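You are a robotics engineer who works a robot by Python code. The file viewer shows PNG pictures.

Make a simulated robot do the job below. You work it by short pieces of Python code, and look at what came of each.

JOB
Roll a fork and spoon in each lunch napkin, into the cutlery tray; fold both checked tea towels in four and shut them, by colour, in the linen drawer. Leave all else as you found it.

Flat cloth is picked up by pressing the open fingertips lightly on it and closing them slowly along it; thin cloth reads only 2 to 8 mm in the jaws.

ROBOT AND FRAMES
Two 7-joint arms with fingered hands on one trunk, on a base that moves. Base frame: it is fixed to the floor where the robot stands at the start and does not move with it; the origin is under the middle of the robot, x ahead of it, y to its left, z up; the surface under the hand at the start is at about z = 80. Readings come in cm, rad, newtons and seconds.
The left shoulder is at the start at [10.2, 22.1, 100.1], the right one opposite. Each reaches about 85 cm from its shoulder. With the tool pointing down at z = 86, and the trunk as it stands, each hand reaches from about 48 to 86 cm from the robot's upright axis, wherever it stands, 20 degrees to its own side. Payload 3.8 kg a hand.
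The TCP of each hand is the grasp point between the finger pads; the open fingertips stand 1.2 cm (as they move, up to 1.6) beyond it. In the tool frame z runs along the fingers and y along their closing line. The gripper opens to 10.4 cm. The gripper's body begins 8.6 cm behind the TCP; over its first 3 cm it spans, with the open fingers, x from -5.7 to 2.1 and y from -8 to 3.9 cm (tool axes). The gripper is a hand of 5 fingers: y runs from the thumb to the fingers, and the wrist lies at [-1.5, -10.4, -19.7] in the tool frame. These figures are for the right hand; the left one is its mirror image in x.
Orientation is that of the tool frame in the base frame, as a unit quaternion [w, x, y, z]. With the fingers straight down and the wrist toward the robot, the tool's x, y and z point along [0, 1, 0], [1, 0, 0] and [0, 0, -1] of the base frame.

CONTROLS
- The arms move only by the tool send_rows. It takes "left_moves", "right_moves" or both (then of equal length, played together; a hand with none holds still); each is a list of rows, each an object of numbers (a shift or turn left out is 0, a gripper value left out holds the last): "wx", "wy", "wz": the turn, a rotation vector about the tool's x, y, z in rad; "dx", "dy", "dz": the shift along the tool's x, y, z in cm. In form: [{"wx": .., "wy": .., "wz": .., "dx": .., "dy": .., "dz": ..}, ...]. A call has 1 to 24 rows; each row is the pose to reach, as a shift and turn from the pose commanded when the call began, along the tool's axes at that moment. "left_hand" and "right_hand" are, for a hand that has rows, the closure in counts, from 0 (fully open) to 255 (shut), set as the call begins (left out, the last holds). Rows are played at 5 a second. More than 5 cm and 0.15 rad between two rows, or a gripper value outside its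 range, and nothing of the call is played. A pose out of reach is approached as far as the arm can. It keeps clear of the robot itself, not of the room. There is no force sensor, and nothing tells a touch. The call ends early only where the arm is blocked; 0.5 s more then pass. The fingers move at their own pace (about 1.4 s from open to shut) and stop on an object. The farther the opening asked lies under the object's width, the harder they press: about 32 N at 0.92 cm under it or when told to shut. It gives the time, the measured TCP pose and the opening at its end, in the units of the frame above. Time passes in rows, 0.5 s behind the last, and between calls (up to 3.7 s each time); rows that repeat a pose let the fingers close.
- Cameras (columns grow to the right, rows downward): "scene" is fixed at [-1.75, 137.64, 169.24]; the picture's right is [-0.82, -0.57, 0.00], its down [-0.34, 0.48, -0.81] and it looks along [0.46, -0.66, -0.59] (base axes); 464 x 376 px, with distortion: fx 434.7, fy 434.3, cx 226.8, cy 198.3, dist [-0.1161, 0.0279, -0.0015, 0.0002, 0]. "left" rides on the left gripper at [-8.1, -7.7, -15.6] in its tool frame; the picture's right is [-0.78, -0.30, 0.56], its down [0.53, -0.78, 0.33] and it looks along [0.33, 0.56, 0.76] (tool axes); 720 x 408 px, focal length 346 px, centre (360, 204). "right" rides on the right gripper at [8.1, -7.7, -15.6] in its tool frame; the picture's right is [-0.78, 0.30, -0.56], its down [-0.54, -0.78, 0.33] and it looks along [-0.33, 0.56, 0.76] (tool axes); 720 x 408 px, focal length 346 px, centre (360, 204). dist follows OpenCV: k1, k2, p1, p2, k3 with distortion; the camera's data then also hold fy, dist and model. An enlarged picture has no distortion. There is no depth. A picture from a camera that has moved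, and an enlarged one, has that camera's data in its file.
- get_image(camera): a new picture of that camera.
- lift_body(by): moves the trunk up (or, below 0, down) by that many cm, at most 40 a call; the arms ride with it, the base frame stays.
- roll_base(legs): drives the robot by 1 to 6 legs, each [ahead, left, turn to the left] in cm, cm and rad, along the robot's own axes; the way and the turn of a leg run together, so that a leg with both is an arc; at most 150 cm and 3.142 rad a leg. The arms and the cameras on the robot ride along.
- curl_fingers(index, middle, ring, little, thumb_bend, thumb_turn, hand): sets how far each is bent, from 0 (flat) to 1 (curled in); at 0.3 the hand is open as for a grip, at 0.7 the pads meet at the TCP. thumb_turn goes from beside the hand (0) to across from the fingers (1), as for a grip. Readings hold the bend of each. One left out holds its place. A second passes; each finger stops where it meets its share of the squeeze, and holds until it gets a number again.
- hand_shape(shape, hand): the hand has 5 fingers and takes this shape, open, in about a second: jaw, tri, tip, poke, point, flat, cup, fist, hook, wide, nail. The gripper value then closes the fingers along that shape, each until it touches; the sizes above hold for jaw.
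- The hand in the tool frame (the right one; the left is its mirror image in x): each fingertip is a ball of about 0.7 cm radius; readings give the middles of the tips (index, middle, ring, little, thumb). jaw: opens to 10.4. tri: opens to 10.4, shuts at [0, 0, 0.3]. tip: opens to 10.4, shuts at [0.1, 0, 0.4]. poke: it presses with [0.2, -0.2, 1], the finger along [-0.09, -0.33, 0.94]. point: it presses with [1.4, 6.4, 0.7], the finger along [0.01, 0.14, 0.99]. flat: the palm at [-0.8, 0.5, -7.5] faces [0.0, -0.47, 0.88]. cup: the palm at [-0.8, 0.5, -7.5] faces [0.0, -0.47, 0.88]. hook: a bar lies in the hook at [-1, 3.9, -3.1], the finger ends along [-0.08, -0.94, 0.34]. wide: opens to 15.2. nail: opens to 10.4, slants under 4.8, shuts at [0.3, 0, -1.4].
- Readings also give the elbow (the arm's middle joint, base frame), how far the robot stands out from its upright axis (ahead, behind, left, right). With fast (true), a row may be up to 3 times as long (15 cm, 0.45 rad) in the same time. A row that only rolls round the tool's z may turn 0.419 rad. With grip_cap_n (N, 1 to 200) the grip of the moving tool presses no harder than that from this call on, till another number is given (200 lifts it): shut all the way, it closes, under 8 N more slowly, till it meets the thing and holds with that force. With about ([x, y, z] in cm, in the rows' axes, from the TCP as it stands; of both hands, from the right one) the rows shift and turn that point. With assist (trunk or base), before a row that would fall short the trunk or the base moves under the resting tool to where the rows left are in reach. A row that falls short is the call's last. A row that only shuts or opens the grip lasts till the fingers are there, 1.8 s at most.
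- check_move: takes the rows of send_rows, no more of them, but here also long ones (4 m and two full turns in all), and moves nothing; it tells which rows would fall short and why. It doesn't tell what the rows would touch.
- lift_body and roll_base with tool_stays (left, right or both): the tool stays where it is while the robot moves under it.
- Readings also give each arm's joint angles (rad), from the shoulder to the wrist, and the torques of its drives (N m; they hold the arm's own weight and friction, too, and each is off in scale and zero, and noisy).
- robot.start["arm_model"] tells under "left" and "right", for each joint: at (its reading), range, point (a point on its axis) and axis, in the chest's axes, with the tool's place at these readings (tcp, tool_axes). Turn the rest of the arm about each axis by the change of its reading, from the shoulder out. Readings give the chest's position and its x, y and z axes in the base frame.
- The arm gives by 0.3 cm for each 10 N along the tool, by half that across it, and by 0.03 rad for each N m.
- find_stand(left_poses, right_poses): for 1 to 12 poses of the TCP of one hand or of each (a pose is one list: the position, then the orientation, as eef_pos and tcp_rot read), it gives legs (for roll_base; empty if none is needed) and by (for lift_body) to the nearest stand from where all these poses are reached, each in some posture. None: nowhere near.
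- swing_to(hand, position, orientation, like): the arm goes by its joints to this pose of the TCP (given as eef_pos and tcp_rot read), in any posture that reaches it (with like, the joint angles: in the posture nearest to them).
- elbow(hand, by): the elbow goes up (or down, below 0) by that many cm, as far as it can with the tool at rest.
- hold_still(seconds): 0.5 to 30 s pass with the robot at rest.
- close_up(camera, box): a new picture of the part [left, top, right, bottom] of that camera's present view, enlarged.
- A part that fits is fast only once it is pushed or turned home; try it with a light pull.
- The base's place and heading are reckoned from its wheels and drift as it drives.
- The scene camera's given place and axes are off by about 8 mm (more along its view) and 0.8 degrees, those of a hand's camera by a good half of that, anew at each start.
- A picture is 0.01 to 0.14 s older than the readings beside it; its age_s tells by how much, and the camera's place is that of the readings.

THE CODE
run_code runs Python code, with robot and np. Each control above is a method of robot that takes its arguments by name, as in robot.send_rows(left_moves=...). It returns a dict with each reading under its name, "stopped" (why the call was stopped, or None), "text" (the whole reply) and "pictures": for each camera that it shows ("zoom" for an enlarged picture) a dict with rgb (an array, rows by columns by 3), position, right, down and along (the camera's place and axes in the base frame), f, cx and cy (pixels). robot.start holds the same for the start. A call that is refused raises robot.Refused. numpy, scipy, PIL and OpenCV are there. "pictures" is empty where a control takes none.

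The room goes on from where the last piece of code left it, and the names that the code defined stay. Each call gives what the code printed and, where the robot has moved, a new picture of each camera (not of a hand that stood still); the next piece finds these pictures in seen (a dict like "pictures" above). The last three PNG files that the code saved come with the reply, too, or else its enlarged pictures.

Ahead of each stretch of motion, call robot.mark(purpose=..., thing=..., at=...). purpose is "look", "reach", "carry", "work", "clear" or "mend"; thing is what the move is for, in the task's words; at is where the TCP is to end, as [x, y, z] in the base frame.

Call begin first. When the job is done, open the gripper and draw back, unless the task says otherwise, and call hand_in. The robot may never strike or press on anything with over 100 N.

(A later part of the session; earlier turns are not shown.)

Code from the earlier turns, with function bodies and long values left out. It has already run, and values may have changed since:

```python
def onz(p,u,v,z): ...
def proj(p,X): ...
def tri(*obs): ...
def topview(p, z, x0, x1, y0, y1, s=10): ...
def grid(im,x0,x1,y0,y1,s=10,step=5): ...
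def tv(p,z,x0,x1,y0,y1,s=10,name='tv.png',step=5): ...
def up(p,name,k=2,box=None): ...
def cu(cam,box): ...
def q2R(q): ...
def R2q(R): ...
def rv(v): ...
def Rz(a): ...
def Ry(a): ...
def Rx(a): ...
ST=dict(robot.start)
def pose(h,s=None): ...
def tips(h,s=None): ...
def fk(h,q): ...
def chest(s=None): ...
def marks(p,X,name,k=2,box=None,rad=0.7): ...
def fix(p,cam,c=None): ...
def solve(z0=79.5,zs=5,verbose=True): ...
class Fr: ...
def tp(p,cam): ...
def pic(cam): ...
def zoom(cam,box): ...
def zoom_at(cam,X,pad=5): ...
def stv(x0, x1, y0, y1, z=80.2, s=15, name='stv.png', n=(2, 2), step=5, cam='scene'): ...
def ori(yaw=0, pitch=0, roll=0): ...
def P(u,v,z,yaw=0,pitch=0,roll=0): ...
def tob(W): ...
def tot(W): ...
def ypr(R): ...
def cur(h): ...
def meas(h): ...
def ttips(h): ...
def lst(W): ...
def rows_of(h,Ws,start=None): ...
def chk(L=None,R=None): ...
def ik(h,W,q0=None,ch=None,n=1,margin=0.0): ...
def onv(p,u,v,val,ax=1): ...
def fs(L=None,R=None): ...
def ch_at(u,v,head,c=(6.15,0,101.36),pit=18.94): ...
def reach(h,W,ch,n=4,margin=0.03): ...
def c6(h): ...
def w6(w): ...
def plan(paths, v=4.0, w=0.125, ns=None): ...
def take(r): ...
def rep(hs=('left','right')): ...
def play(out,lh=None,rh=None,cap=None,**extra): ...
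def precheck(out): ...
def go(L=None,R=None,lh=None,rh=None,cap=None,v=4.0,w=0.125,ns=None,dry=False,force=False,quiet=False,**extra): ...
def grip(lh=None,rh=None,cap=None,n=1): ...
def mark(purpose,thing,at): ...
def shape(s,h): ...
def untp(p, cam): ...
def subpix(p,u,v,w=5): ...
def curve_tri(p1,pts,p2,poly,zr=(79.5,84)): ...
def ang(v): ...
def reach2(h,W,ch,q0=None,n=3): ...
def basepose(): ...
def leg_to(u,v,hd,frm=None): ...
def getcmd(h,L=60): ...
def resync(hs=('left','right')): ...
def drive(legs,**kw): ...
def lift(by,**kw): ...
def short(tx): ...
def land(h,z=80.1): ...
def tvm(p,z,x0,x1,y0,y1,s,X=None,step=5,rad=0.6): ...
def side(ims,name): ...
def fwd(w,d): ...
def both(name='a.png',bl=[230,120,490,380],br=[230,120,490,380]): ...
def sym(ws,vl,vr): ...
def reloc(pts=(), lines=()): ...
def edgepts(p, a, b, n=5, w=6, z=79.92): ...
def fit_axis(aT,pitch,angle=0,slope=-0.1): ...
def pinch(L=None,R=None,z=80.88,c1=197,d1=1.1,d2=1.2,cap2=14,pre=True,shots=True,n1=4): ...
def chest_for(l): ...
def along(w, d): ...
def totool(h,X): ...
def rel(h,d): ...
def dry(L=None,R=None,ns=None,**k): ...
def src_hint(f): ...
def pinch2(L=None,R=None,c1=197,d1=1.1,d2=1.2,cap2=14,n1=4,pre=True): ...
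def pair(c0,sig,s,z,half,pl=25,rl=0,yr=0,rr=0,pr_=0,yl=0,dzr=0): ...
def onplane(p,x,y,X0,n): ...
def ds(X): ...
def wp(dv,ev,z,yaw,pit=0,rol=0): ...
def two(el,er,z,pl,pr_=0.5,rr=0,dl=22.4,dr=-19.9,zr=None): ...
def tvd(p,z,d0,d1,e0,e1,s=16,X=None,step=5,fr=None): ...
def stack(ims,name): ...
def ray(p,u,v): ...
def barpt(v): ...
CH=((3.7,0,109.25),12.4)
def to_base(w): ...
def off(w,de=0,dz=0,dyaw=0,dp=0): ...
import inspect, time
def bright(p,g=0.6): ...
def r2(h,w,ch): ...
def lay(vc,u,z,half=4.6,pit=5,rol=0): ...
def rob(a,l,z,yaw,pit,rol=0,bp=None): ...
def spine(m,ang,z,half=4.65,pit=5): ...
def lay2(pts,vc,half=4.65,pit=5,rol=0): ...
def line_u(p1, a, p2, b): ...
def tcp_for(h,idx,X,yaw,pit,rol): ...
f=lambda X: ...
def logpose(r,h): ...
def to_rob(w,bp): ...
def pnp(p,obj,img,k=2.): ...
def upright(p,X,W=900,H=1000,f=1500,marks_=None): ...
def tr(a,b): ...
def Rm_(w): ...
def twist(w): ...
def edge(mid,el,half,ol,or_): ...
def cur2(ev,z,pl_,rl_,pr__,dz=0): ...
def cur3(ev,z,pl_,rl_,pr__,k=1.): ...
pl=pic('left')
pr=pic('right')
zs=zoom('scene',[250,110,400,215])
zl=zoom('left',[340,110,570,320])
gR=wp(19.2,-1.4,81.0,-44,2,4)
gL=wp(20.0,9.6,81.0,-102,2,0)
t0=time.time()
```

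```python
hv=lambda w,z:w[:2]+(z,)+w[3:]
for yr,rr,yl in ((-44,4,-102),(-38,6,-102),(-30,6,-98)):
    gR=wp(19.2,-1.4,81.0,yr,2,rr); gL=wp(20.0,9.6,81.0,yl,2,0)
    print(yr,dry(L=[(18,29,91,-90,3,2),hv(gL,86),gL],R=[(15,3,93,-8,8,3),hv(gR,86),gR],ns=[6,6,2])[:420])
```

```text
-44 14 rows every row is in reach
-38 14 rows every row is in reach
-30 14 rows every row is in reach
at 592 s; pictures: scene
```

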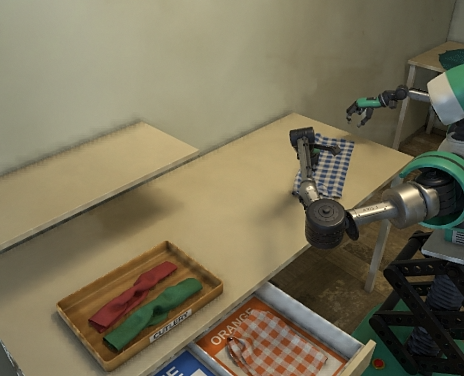

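```python
gR=wp(19.35,-1.1,80.95,-42,2,6); gL=wp(20.35,9.6,80.95,-108,2,-5)
def fwd(w,x,dz=0,dp=0):
    y=np.radians(w[3]); return (w[0]+x*np.cos(y),w[1]+x*np.sin(y),w[2]+dz,w[3],w[4]+dp,w[5])
L=[(18,29.5,91,-92,3,0),hv(gL,87),hv(gL,84)]; R_=[(15,3,93,-8,8,3),hv(gR,87),hv(gR,84)]
s=dry(L=L+[gL,fwd(gL,0.8)],R=R_+[gR,fwd(gR,1.0)],ns=[6,6,2,2,2]); print(s)
if 'every row' in s:
    mark('reach','blue tea towel',gR[:3])
    go(L=L,R=R_,lh=143,rh=116,cap=14,ns=[6,6,2])
    zl=zoom('left',[260,170,560,400]); zr=zoom('right',[180,150,480,380])
    marks(bright(zl,0.8),land('left')[[0,1,-1]],'a.png',1.6); marks(bright(zr,0.7),land('right')[[0,1,-1]],'b.png',1.6)
    print([ds(x) for x in ttips('left')[[0,1,-1]]],[ds(x) for x in ttips('right')[[0,1,-1]]])
```

```text
18 rows every row is in reach
left at [18.6  26.08 84.  ] [-107.9    2.3   -4.9] err [-0.1   0.08  0.  ] w 4.67 tipz [83.76 83.77 89.22 89.9  83.56] elbow [ -5.  49. 101.]
right at [ 9.57 20.34 84.1 ] [-42.    1.9   5.9] err [ 0.04 -0.07  0.1 ] w 5.53 tipz [83.96 83.7  89.33 89.86 83.73] elbow [  3.  -7. 109.]
[array([18.9,  6.7, 83.8]), array([17.7,  8.1, 83.8]), array([22.7, 11.7, 83.6])] [array([16.3,  1. , 84. ]), array([15.7, -0.7, 83.7]), array([22.7, -2.4, 83.7])]
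at 596 s; pictures: scene, right, left, a.png, b.png
```

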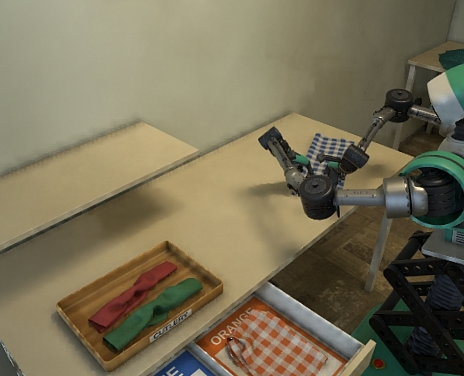

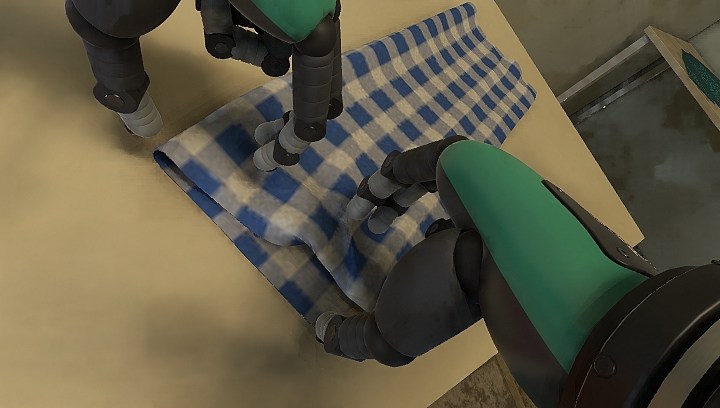

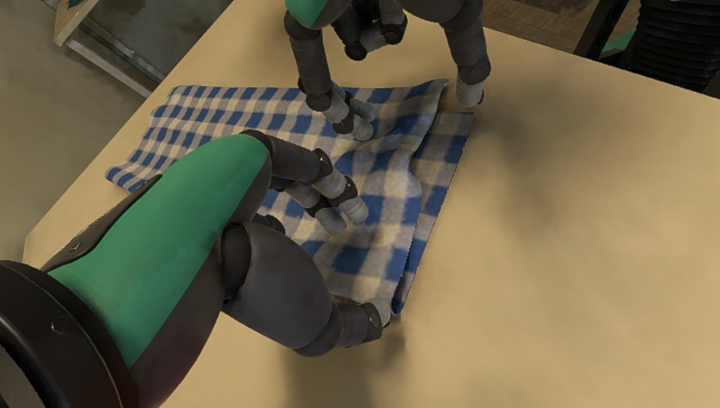

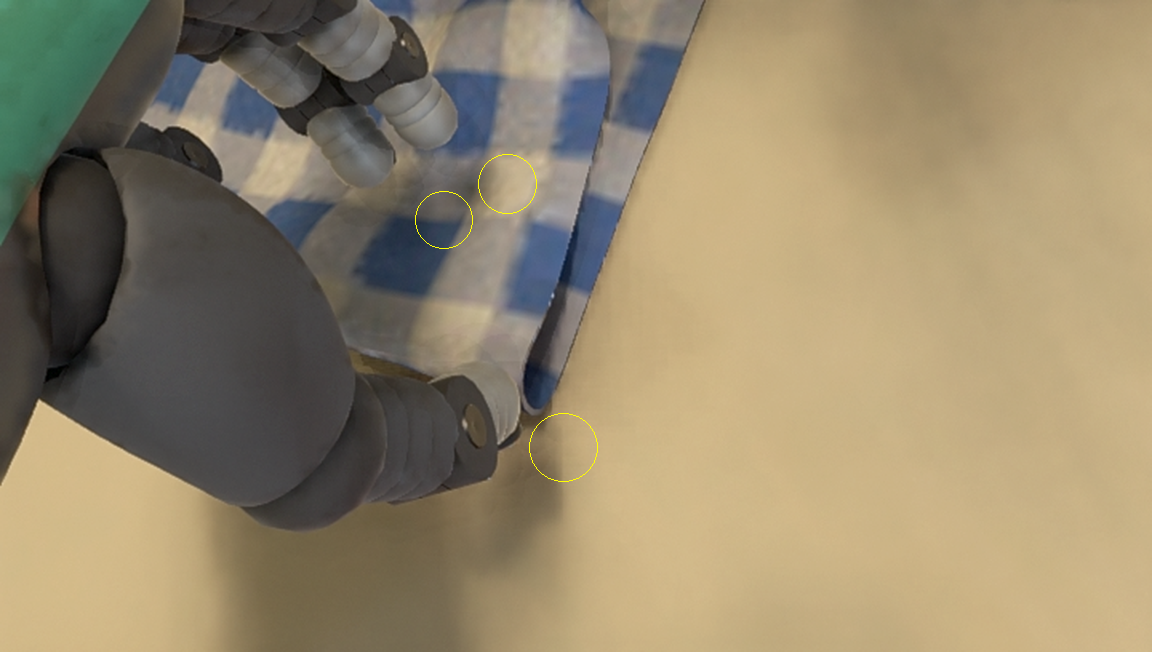

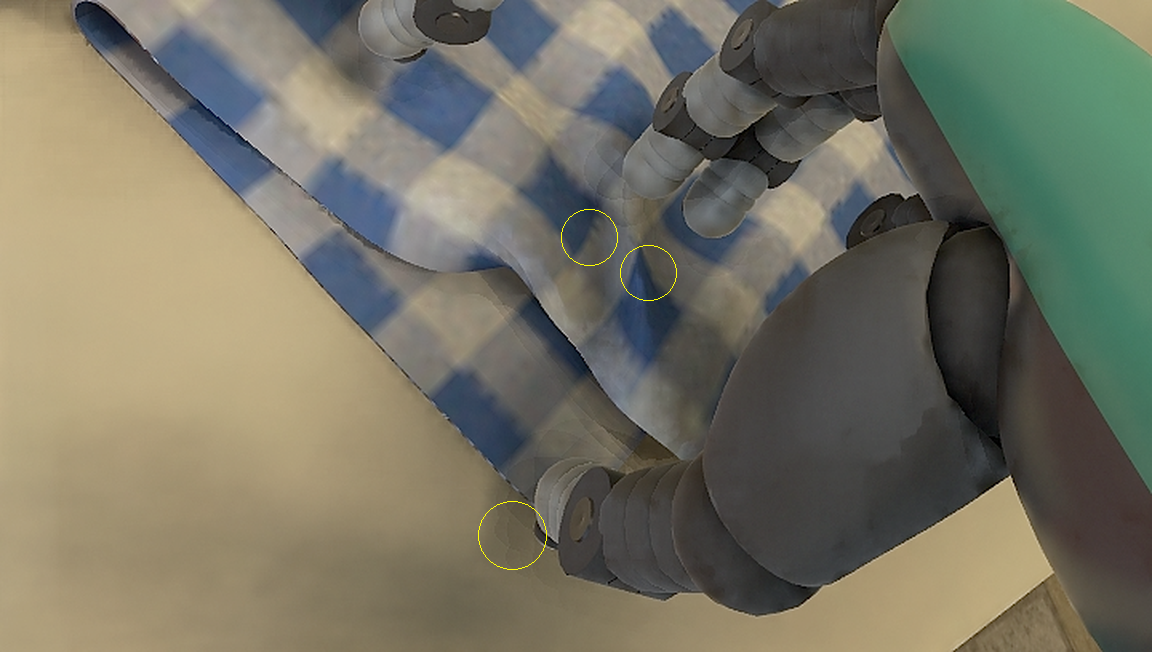

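```python
gL=wp(20.2,9.6,80.95,-108,2,-5); gR=wp(19.3,-1.0,80.95,-42,2,6)
go(L=[gL],R=[gR],ns=[4])
go(L=[fwd(gL,0.6,0,0.3)],R=[fwd(gR,0.9,0,0.3)],lh=197,rh=197,cap=7,ns=[6],quiet=True)
go(L=[fwd(gL,0.7,0,0.3)],R=[fwd(gR,1.0,0,0.3)],lh=255,rh=255,cap=14,ns=[4])
zl=zoom('left',[260,60,560,340]); zr=zoom('right',[180,110,480,340])
up(bright(zl,0.8),'a.png',1.8); up(bright(zr,0.7),'b.png',1.8)
```

```text
left at [18.63 25.83 81.28] [-107.9    2.    -4.6] err [-0.14 -0.03  0.33] w 4.74 tipz [81.02 81.04 86.52 87.21 80.77] elbow [ -5.  49. 100.]
right at [ 9.71 20.46 81.21] [-42.1   2.    6.1] err [0.06 0.05 0.26] w 5.55 tipz [81.08 80.81 86.42 86.95 80.84] elbow [  3.  -7. 108.]
left at [18.53 25.23 81.11] [-108.     2.3   -4.8] err [-0.02  0.04  0.16] w 1.0 tipz [80.97 80.89 87.34 87.73 81.07] elbow [ -5.  49. 100.]
right at [10.44 19.69 81.33] [-42.    2.6   6.4] err [ 0.06 -0.05  0.38] w 0.85 tipz [81.06 81.09 87.42 87.94 81.24] elbow [  3.  -7. 108.]
at 600 s; pictures: scene, right, left, a.png, b.png
```

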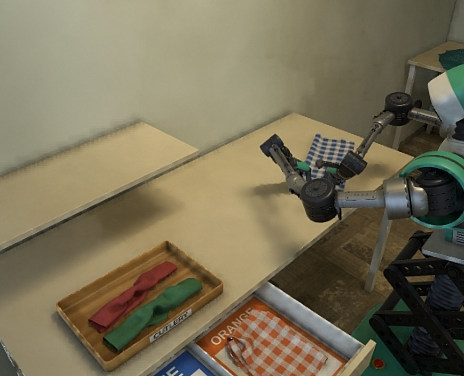

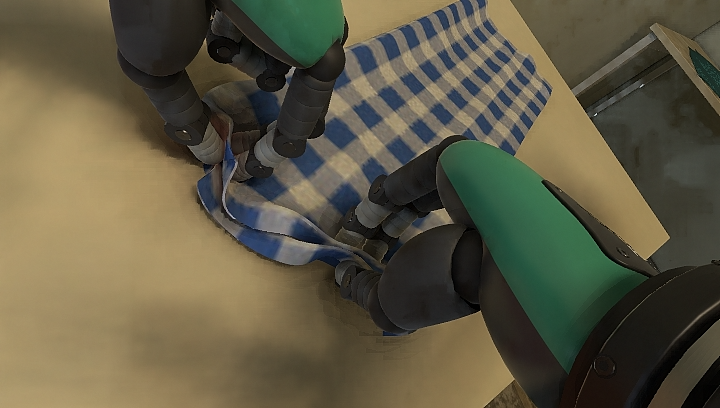

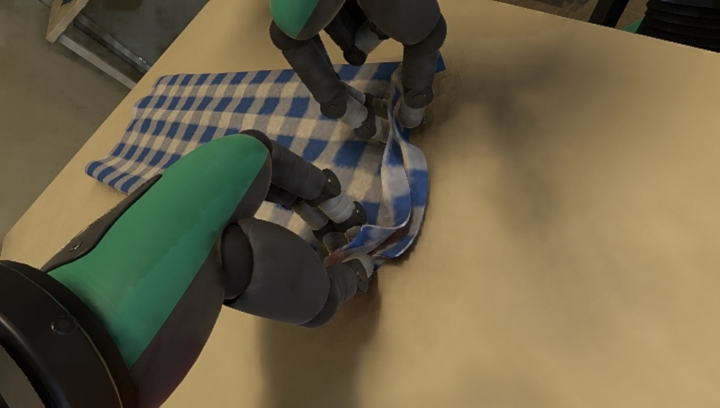

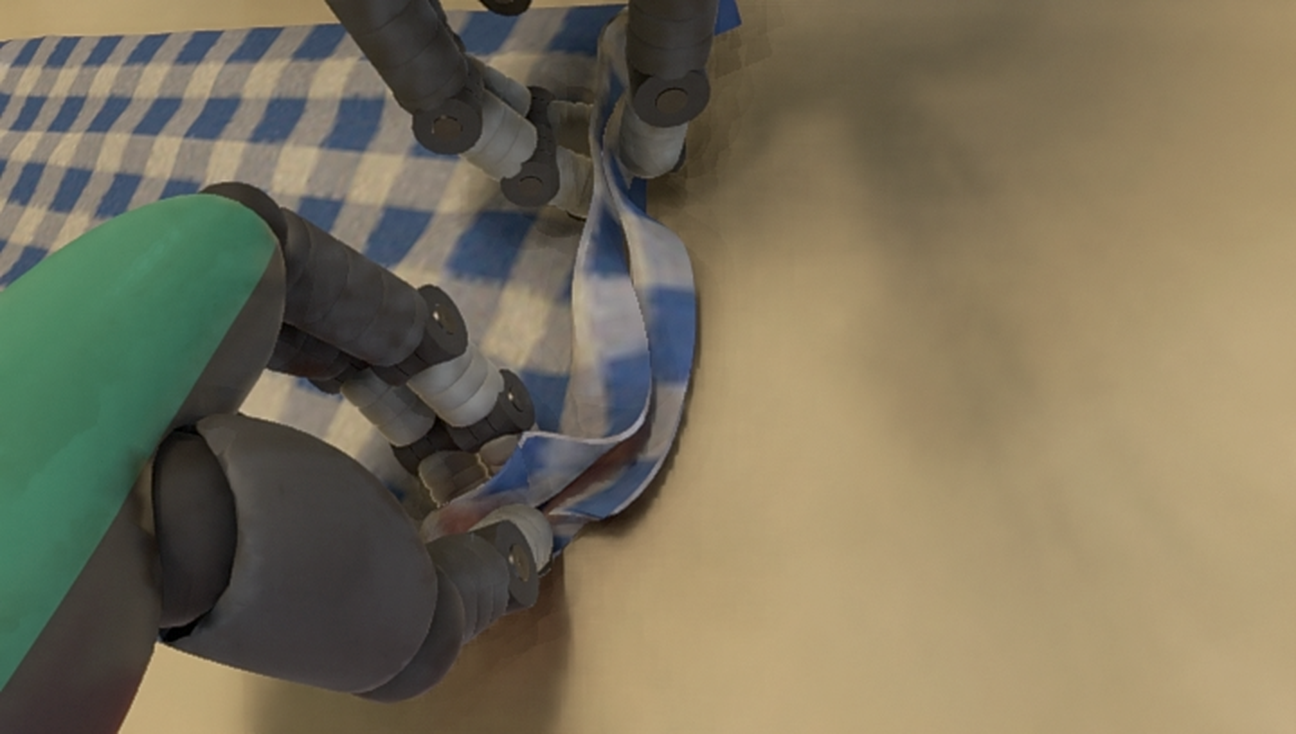

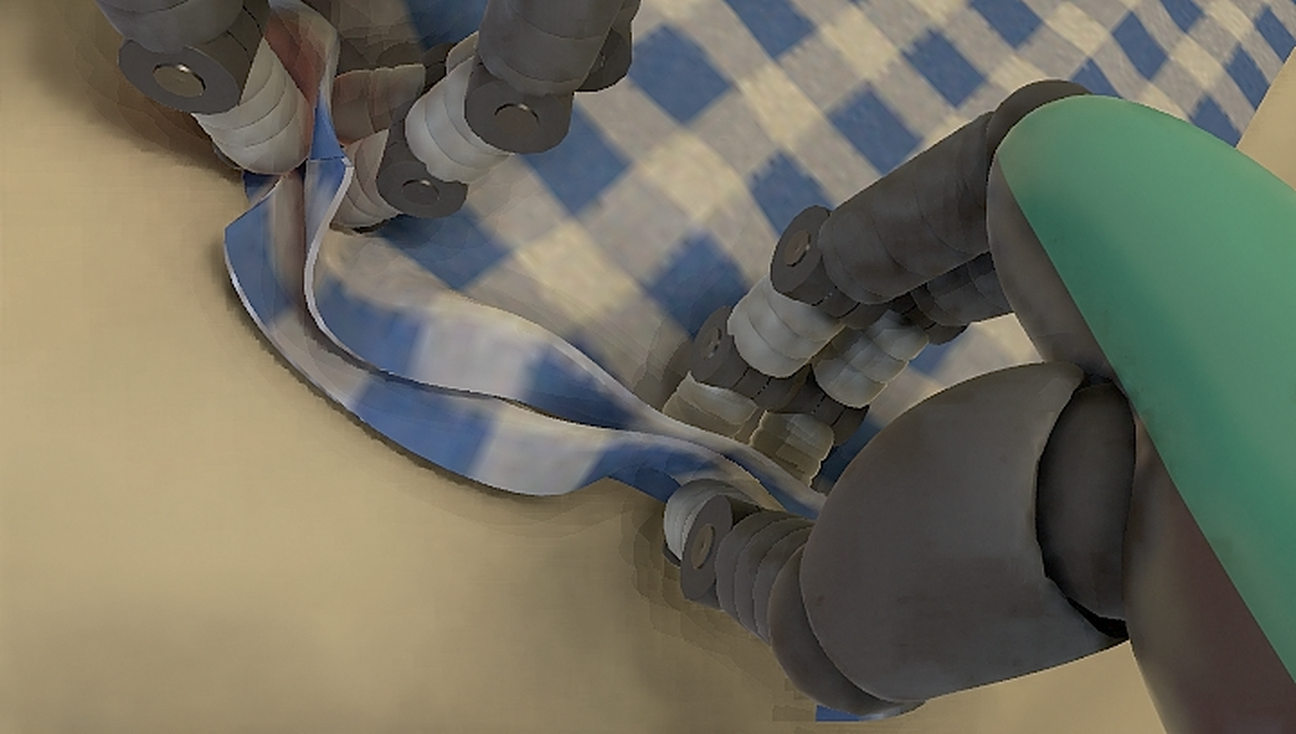

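```python
def duo(m,phi,pit,df=0.3,dz=-1.4,half=4.8,tl=-44,tr_=22,rl=-5,rr=6):
    a=np.radians(phi); f=np.array([np.cos(a),np.sin(a),0]); l=np.array([-f[1],f[0],0]); m=np.array(m,float)
    Lp=m+half*l-df/2*f-np.array([0,0,dz/2]); Rp=m-half*l+df/2*f+np.array([0,0,dz/2])
    return tuple(Lp)+(phi+tl,pit,rl), tuple(Rp)+(phi+tr_,pit,rr)
u0,v0,hd0=basepose(); mc=rob(55,0,135,0,0)[:3]
W=[duo((15.3,21,86),-64,4,1.2,-0.4),duo((19,13,101),-58,10,0.6,-1.2),duo((21,8,116),-45,20),duo((20.5,9,128),-25,28),duo(mc,hd0,32)]
L=[w[0] for w in W]; R_=[w[1] for w in W]
print(dry(L=L,R=R_,ns=[2,5,5,5,6]))
```

```text
23 rows every row is in reach
at 600 s; pictures: scene
```

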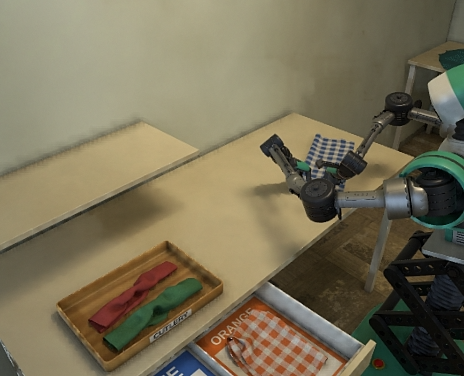

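```python
mark('carry','blue tea towel',mc)
t0=time.time(); go(L=L,R=R_,ns=[2,5,5,5,6]); print(time.time()-t0)
zs=zoom('scene',[260,0,440,200]); up(bright(zs,0.9),'c.png',2)
```

```text
left at [ 18.83  22.77 135.57] [-39.1  31.8  -5.3] err [ 0.02  0.04 -0.13] w 0.68 tipz [135.86 135.67 140.6  140.9  135.26] elbow [-10.  52. 122.]
right at [ 19.95  13.2  134.24] [26.9 32.   6. ] err [ 0.    0.   -0.06] w 0.33 tipz [134.35 134.33 139.22 139.6  133.46] elbow [ -7. -22. 125.]
38.41956949234009
at 605 s; pictures: scene, right, left, c.png
```

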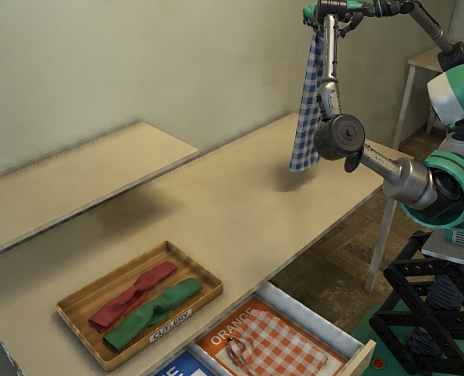

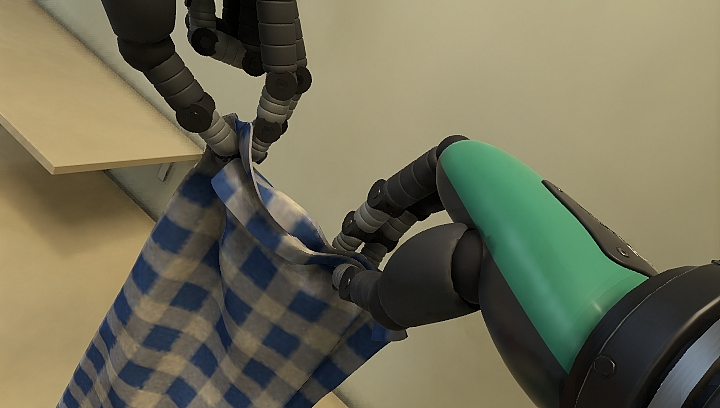

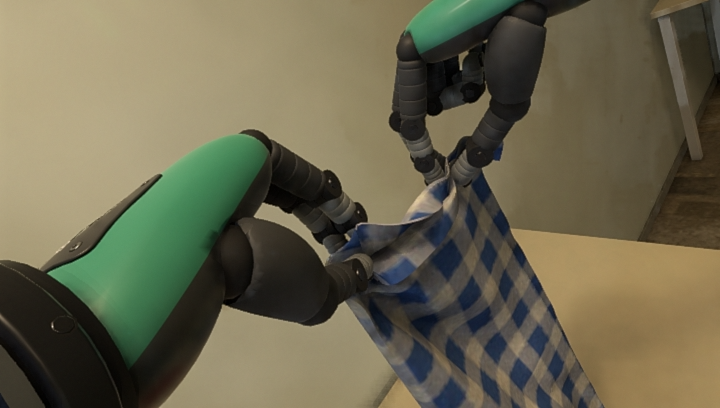

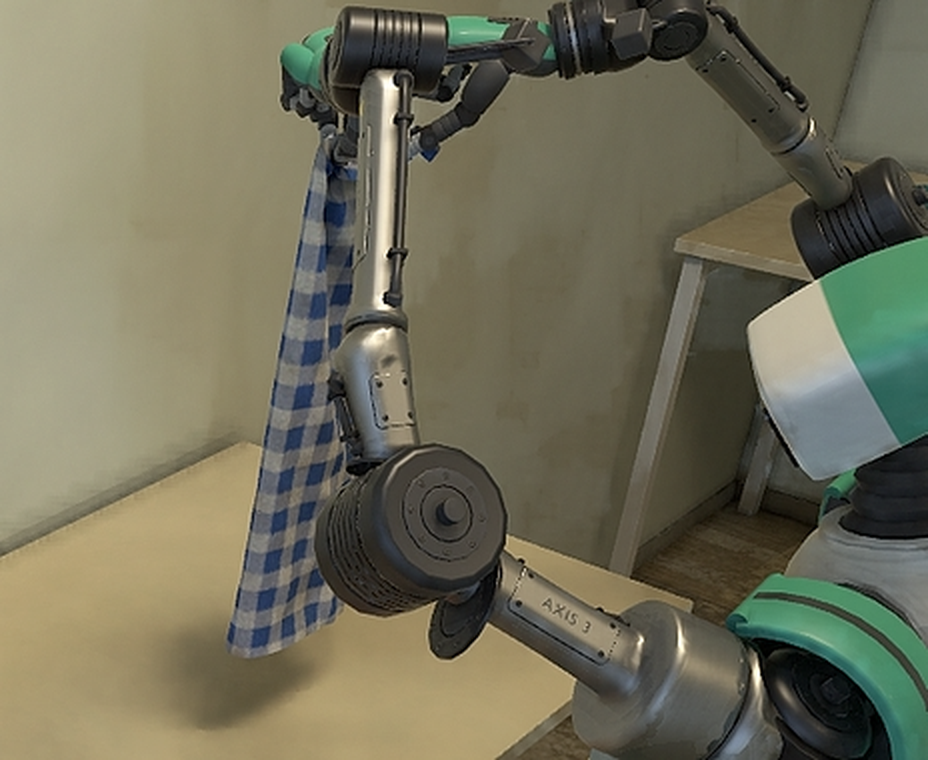

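```python
t0=time.time()
K=[duo((-29,105,117),0,15),duo((-7,105,91),0,25),duo((-23,105,70.6),0,3,1.2,0)]
for bp in [(-72,97,0),(-75,100,0),(-73,92,8)]:
    ch=ch_at(*bp,*CH)
    print(bp,[(round(r2('left',a,ch),1),round(r2('right',b,ch),1)) for a,b in K])
print(time.time()-t0, ST['stands out'])
```

```text
(-72, 97, 0) [(0.0, 0.0), (0.0, 0.0), (0.0, 0.0)]
(-75, 100, 0) [(0.0, 0.0), (0.0, 0.0), (0.0, 0.0)]
(-73, 92, 8) [(0.0, 0.0), (0.0, 0.0), (0.0, 0.0)]
13.763317108154297 [58.4, 34.4, 44.7, 45.2]
at 605 s; pictures: none, as the robot has not moved
```

```python
mark('carry','blue tea towel',[-18,94,135])
t0=time.time()
l1=leg_to(-68,26,2); l2=leg_to(-73,94,0,frm=(-68,26,2)); print(l1,l2)
drive([l1,l2]); print(time.time()-t0, basepose())
```

```text
[-31.74382984807952, 14.849496089137435, -0.052909324117583166] [-3.812668402633715, 68.0803616608618, -0.03490658503988659]
stopped stopped in leg 2: the robot was blocked (the scanner: something stands in the base's way); the commanded pose is now the measured one base [-72.17  78.69   0.68] t 615.2
left at [-17.58  84.15 135.51] [-43.2  32.   -4.8] err [-0.02  0.06 -0.13] w 0.68 tipz [135.8  135.62 140.55 140.85 135.2 ] elbow [-44. 116. 122.]
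right at [-17.16  74.48 134.37] [22.8 32.2  5.9] err [0.03 0.17 0.14] w 0.33 tipz [134.58 134.46 139.34 139.72 133.59] elbow [-46.  41. 125.]
55.28550910949707 (np.float64(-72.17499865969421), np.float64(78.69184086641025), np.float64(0.6770017258329979))
at 615 s; pictures: scene, right, left
```

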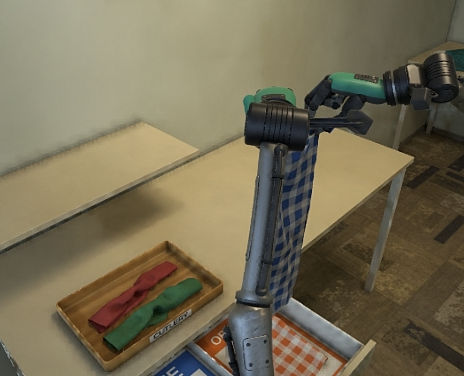

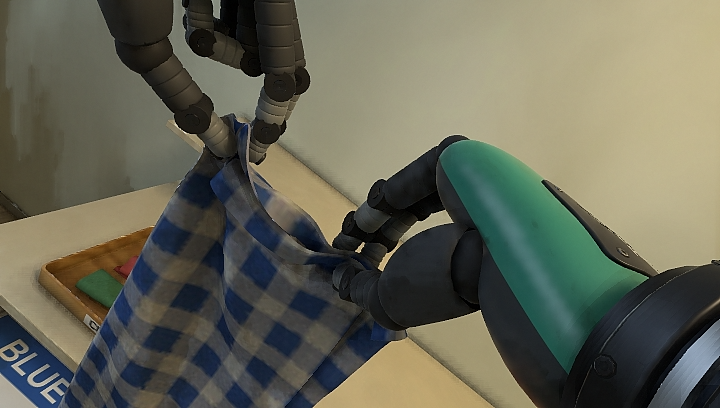

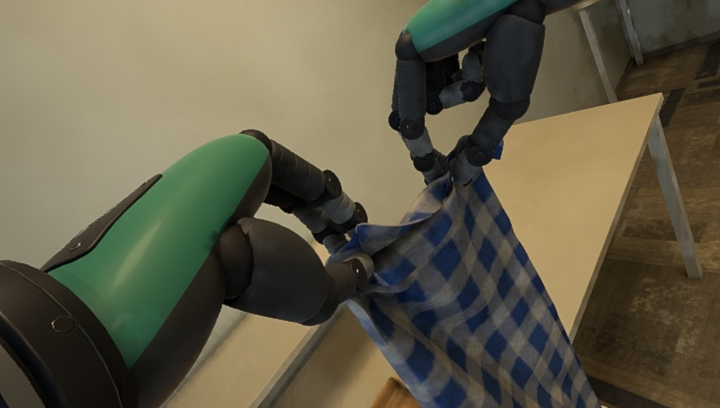

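```python
print(ST['text'][:1500])
def camfrom(h,w):
    M=Rm_(w); p=np.array(w[:3],float); s=1 if h=='right' else -1
    if h=='right': r,dn,a=[-0.78,0.30,-0.56],[-0.54,-0.78,0.33],[-0.33,0.56,0.76]
    else: r,dn,a=[-0.78,-0.30,0.56],[0.53,-0.78,0.33],[0.33,0.56,0.76]
    return dict(position=p+M@np.array([8.1*s,-7.7,-15.6]),right=M@np.array(r),down=M@np.array(dn),along=M@np.array(a),f=346.,cx=360.,cy=204.)
def fl(c,x,y,z=0.):
    D=c['along']+(x-c['cx'])/c['f']*c['right']+(y-c['cy'])/c['f']*c['down']; return (c['position']+D*(z-c['position'][2])/D[2]).round(0)
c=camfrom('right',(-41.05,70.97,102.03,89.8,5.1,24.1))
for n,q,z in (('caster1',(268,170),3),('caster2',(302,119),3),('hub',(232,108),10),('cab',(203,190),0),('cab2',(190,205),0),('bin',(357,112),0),('bin2',(398,120),0)): print(n,fl(c,*q,z))
c=camfrom('left',(-41.01,80.12,102.07,-90,4.8,-24.2))
for n,q in (('cab a',(450,82)),('cab b',(500,150)),('cab c',(548,212)),('green',(445,68))): print(n,fl(c,*q))
c=camfrom('right',(-13.03,72.41,115.9,90,5.2,0.1))
for n,q,z in (('caster1',(83,67),3),('caster2',(150,24),3),('bin',(258,67),0),('base',(47,215),20)): print(n,fl(c,*q,z))
```

```text
t: 615.2
left_eef_pos: [25.57, 81.13, 135.51]
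left_tcp_rot: [0.274, 0.915, 0.291, 0.048]
left_gripper_width: 0.68
left_shape: tri
left_bend: [0.69, 0.68, 1.0, 1.0, 0.68, 1.0]
left_fingertips: [[-0.84, 0.89, 0.29], [0.88, 0.95, 0.39], [2.51, -0.48, -6.48], [3.66, -0.54, -6.97], [-0.02, -0.49, 0.06]]
left_joint angles: [2.32, 0.625, -1.119, 1.335, 1.799, -1.176, 0.18]
left_joint torques: [18.26, -1.08, 3.79, -2.53, -0.17, 0.85, -0.16]
left_elbow: [4.74, 117.19, 122.3]
right_eef_pos: [24.29, 71.54, 134.37]
right_tcp_rot: [0.134, 0.588, 0.758, 0.247]
right_gripper_width: 0.33
right_shape: tri
right_bend: [0.69, 0.7, 1.0, 1.0, 0.68, 1.0]
right_fingertips: [[0.85, 0.83, 0.36], [-0.91, 0.77, 0.28], [-2.51, -0.43, -6.44], [-3.71, -0.57, -7.1], [0.11, -0.91, 0.36]]
right_joint angles: [2.527, 0.67, -1.396, 1.532, 1.555, -1.138, 0.681]
right_joint torques: [10.16, -1.06, 5.22, -4.12, -0.47, 1.08, -0.15]
right_elbow: [-10.43, 43.7, 125.29]
trunk travel left (down, up): [-16.8, 28.8]
robot x, y, heading: [-29.13, 85.36, -0.165]
stands out: [58.4, 39.0, 44.8, 45.2]
chest position: [-25.91, 84.63, 109.22]
chest axes: [[0.9632, -0.1605, -0.2155], [0.1644, 0.9864, 0.0], [0.2126, -0.0354, 0.9765]]
stopped in leg 2: the robot was blocked (the scanner: something stands in the base's way); the commanded pose is now the measured one
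caster1 [-86. 156.   3.]
caster2 [-86. 194.   3.]
hub [-113.  177.   10.]
cab [-105.  136.    0.]
cab2 [-105.  128.    0.]
bin [-63. 219.   0.]
bin2 [-40. 226.  -0.]
cab a [-113.  -64.    0.]
cab b [-110.   -7.    0.]
cab c [-109.   30.    0.]
green [-117.  -78.    0.]
caster1 [-85. 154.   3.]
caster2 [-85. 193.   3.]
bin [-42. 217.   0.]
base [-53.  97.  20.]
at 615 s; pictures: none, as the robot has not moved
```

```python
vb=105.3
Wl=[duo((-25,96,128),0,24),duo((-29,vb,118),0,15),duo((-20,vb,106),0,18),duo((-7,vb,92),0,25),duo((-14,vb,82),0,14,0.8,-0.7),duo((-23,vb,70.8),0,3,1.2,0)]
print(dry(L=[w[0] for w in Wl],R=[w[1] for w in Wl],ns=[4,4,3,4,3,4]))
t0=time.time()
for bp in [(-68,92,0),(-68,86,10)]:
    ch=ch_at(*bp,*CH)
    print(bp,[(round(r2('left',a,ch),1),round(r2('right',b,ch),1)) for a,b in K])
```

```text
24 rows every row is in reach
(-68, 92, 0) [(0.0, 0.0), (0.0, 0.0), (0.0, 0.0)]
(-68, 86, 10) [(0.0, 0.0), (0.0, 0.0), (0.0, 0.0)]
at 615 s; pictures: scene
```

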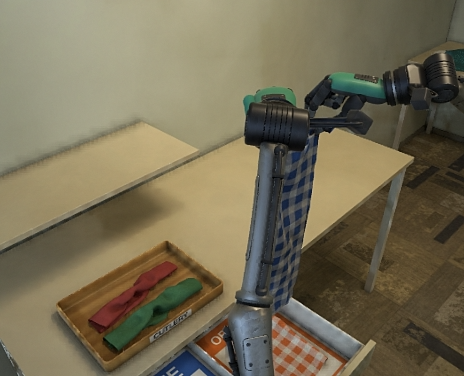

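```python
Wl=[duo((-21,92,132),0,26),duo((-27,vb,125),0,14)]
L=[w[0] for w in Wl]; R_=[w[1] for w in Wl]
s=dry(L=L,R=R_,ns=[6,7]); print(s)
if 'every row' in s:
    mark('carry','blue tea towel',[-27,vb,125])
    go(L=L,R=R_,ns=[6,7])
    pl=pic('left'); pr=pic('right')
    side([tvm(bright(pl,0.8),68.5,-40,8,60,125,11),tvm(bright(pr,0.7),68.5,-40,8,60,125,11)],'a.png')
```

```text
13 rows every row is in reach
left at [-27.2  110.19 125.66] [-44.   14.2  -5.1] err [-0.05  0.09 -0.04] w 0.68 tipz [125.67 125.44 131.58 131.94 125.48] elbow [-54. 127. 115.]
right at [-26.74 100.64 124.39] [21.9 14.4  6. ] err [0.11 0.14 0.09] w 0.32 tipz [124.21 124.22 130.23 130.71 123.83] elbow [-45.  61. 129.]
at 619 s; pictures: scene, right, left, a.png
```

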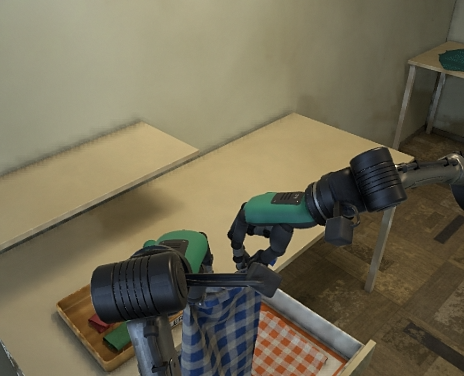

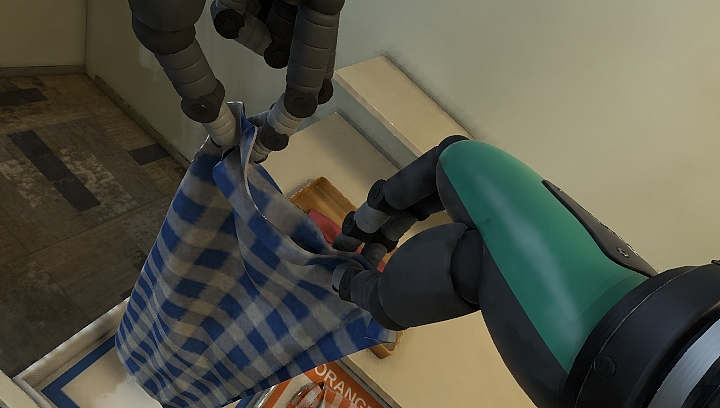

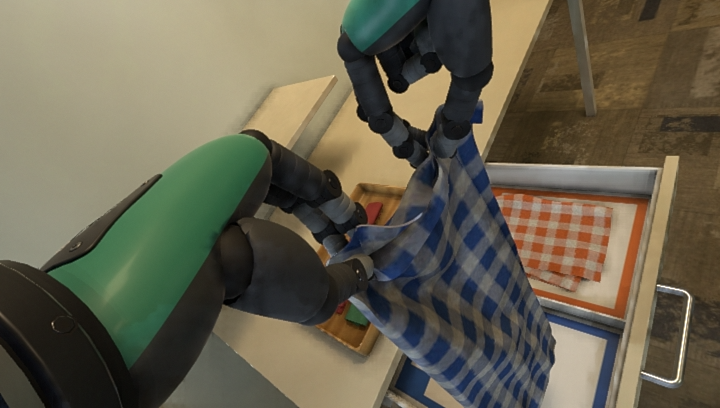

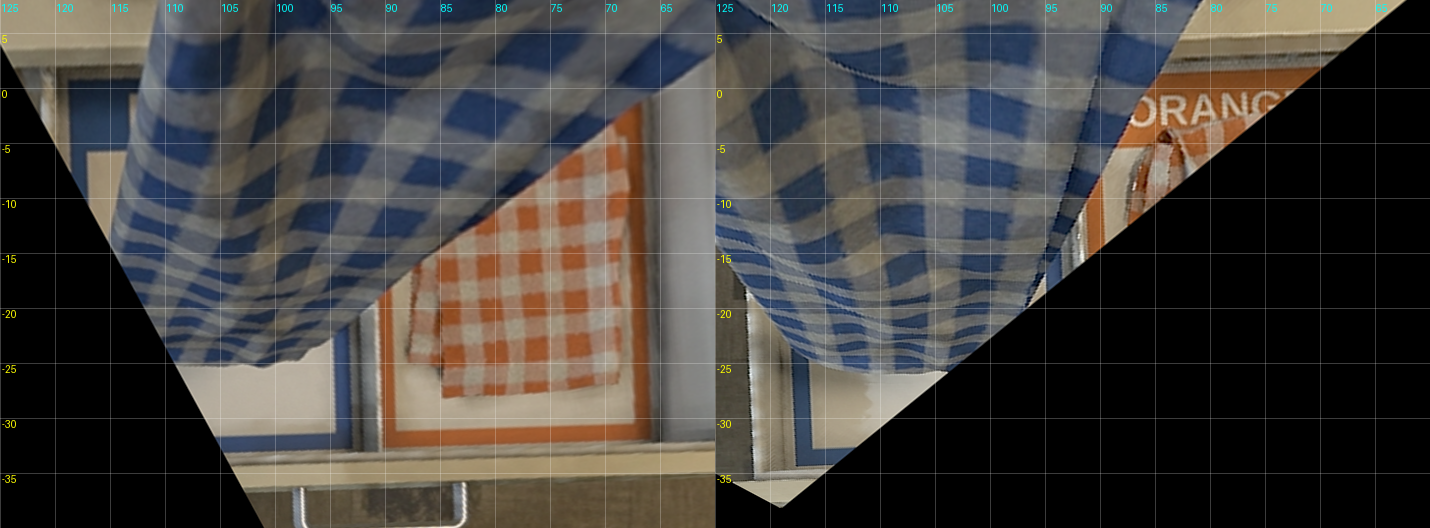

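```python
vb=105.0; ph=-1
Wl=[duo((-30.5,vb,119),ph,11,0.3,-1.2),duo((-30.8,vb,114.8),ph,10,0.3,-1.2),duo((-28.8,vb,111.7),ph,11,0.3,-1.2),duo((-23,vb,106),ph,13,0.3,-1.2),duo((-15,vb,98.6),ph,17,0.3,-1.2),duo((-8,vb,92),ph,20,0.3,-1.2)]
L=[w[0] for w in Wl]; R_=[w[1] for w in Wl]
s=dry(L=L,R=R_,ns=[4,3,2,4,4,4]); print(s)
if 'every row' in s:
    mark('work','blue tea towel',[-8,vb,92])
    t0=time.time(); go(L=L,R=R_,ns=[4,3,2,4,4,4]); print(time.time()-t0)
    pl=pic('left'); pr=pic('right')
    side([tvm(bright(pl,0.8),68.7,-38,2,86,124,18),tvm(bright(pr,0.7),68.7,-38,2,86,124,18)],'a.png')
```

```text
21 rows every row is in reach
left at [ -7.95 109.65  92.46] [-44.7  20.   -5.2] err [ 0.12 -0.15 -0.14] w 0.61 tipz [92.44 92.31 98.15 98.49 92.24] elbow [-50. 126. 106.]
right at [ -7.99 100.29  91.62] [20.8 19.9  5.9] err [-0.06  0.09  0.22] w 0.01 tipz [91.56 91.44 97.26 97.71 90.98] elbow [-36.  61. 109.]
31.624216556549072
at 625 s; pictures: scene, right, left, a.png
```

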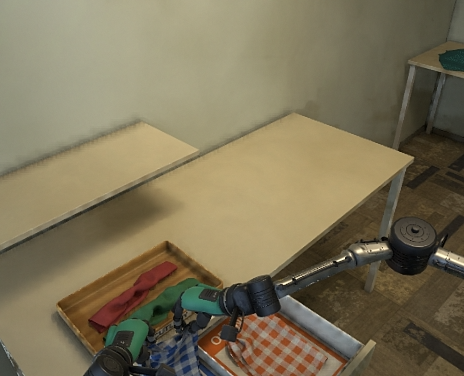

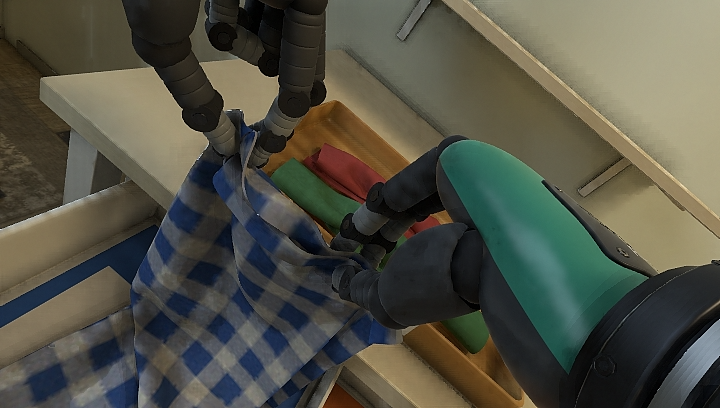

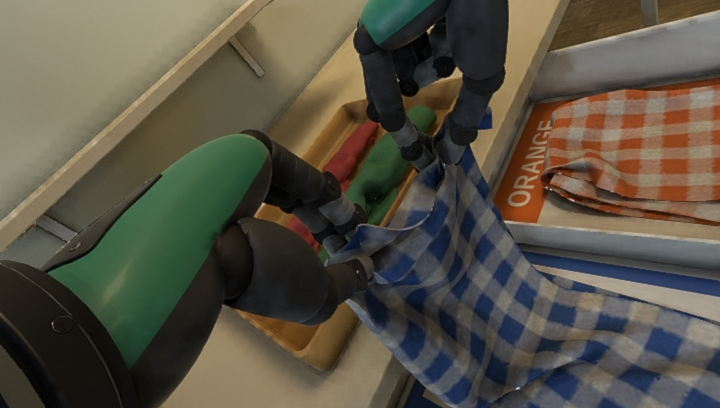

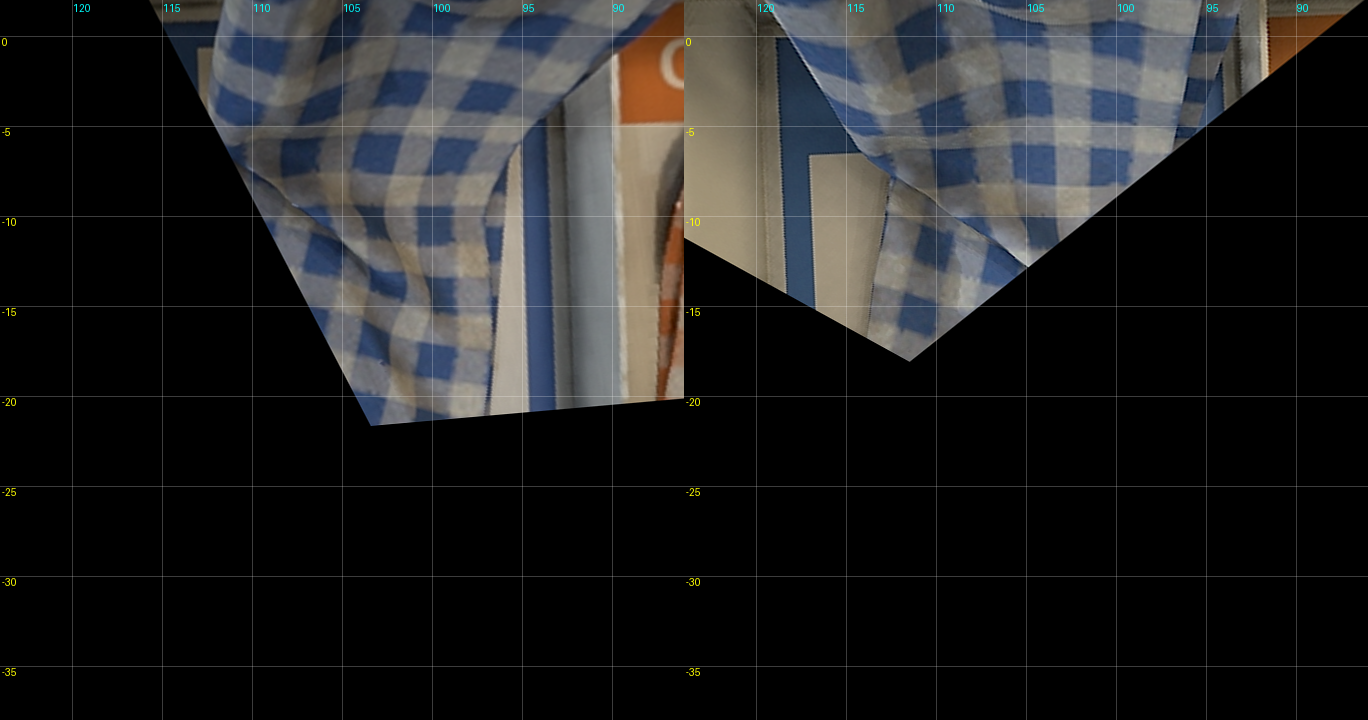

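```python
Wl=[duo((-8.6,vb,89.2),ph,14,0.4,-1.0),duo((-13.5,vb,84),ph,3,0.6,-0.8)]
L=[w[0] for w in Wl]; R_=[w[1] for w in Wl]
s=dry(L=L,R=R_,ns=[3,5]); print(s)
if 'every row' in s:
    mark('work','blue tea towel',[-25,vb,71])
    go(L=L,R=R_,ns=[3,5])
    pl=pic('left'); pr=pic('right')
    side([tvm(bright(pl,0.8),68.7,-38,2,86,124,18),tvm(bright(pr,0.7),68.7,-38,2,86,124,18)],'a.png')
```

```text
8 rows every row is in reach
left at [-13.84 109.88  84.44] [-44.8   2.9  -5.1] err [-0.12  0.07  0.04] w 0.61 tipz [84.13 83.99 90.64 91.02 84.36] elbow [-52. 127. 106.]
right at [-13.3  100.18  83.64] [21.   3.   5.9] err [-0.01 -0.01  0.04] w 0.0 tipz [83.35 83.27 89.76 90.28 83.25] elbow [-36.  63. 105.]
at 628 s; pictures: scene, right, left, a.png
```

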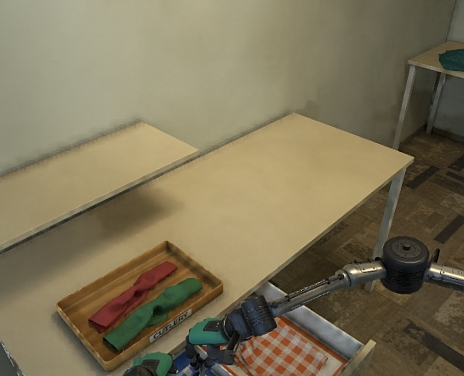

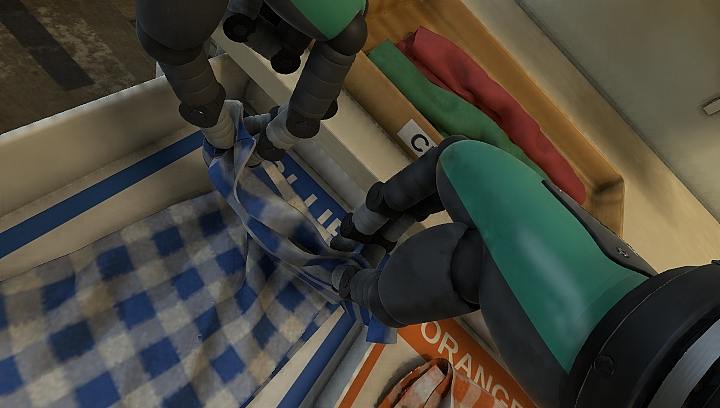

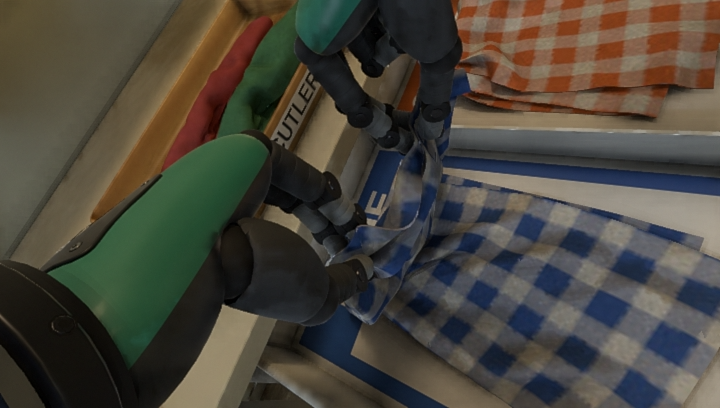

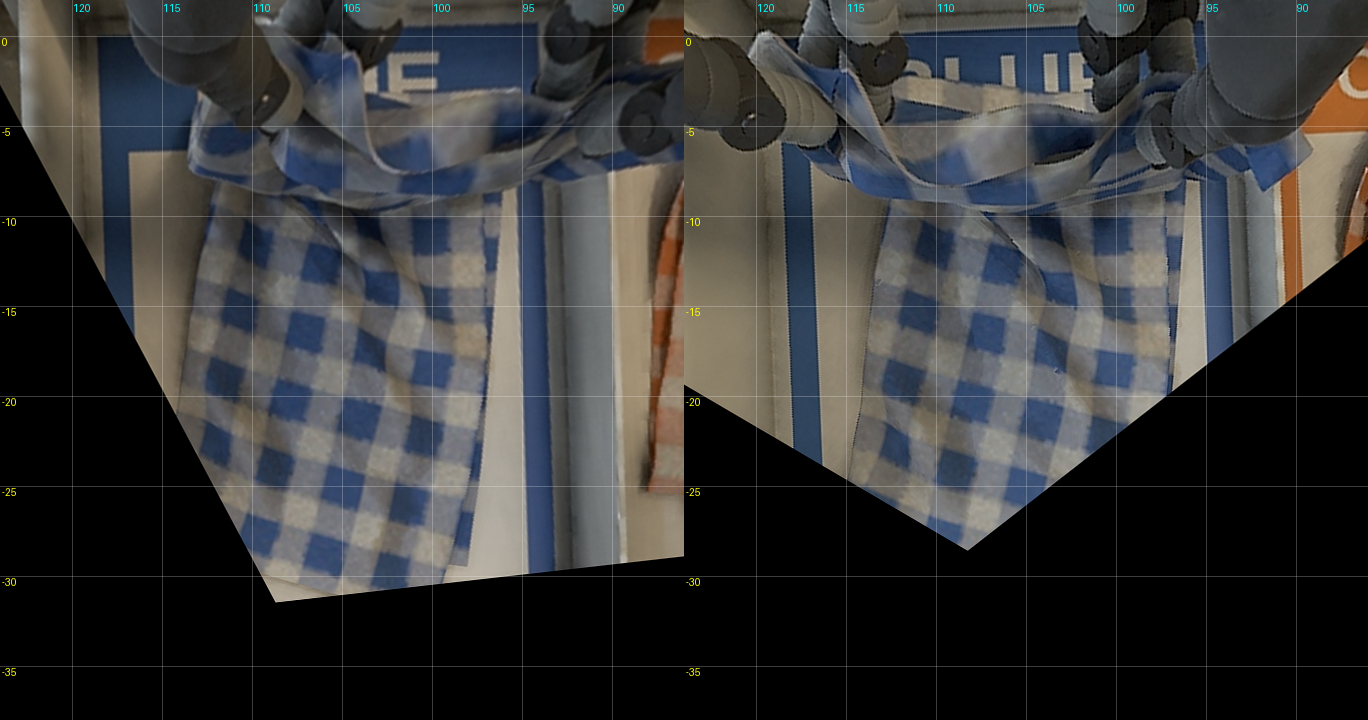

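```python
Wl=[duo((-18.3,106,79.3),-4,1,0.9,-0.5),duo((-22.8,106.8,75),-7,-2,1.2,-0.2),duo((-25.6,107.2,72.2),-9,-4,1.4,0)]
L=[w[0] for w in Wl]; R_=[w[1] for w in Wl]
s=dry(L=L,R=R_,ns=[3,3,3]); print(s)
if 'every row' in s:
    go(L=L,R=R_,ns=[3,3,3])
    pl=pic('left'); pr=pic('right')
    side([tvm(bright(pl,0.8),69.2,-38,2,86,124,18),tvm(bright(pr,0.7),69.2,-38,2,86,124,18)],'a.png')
```

```text
9 rows every row is in reach
left at [-25.65 112.03  72.28] [-53.2  -4.   -5.3] err [-0.11 -0.02  0.08] w 0.61 tipz [71.85 71.71 78.52 78.9  72.26] elbow [-58. 129. 105.]
right at [-25.67 102.31  72.27] [13.1 -4.1  6.1] err [-0.01 -0.04  0.07] w 0.0 tipz [71.88 71.82 78.42 78.96 71.99] elbow [-39.  65.  97.]
at 631 s; pictures: scene, right, left, a.png
```

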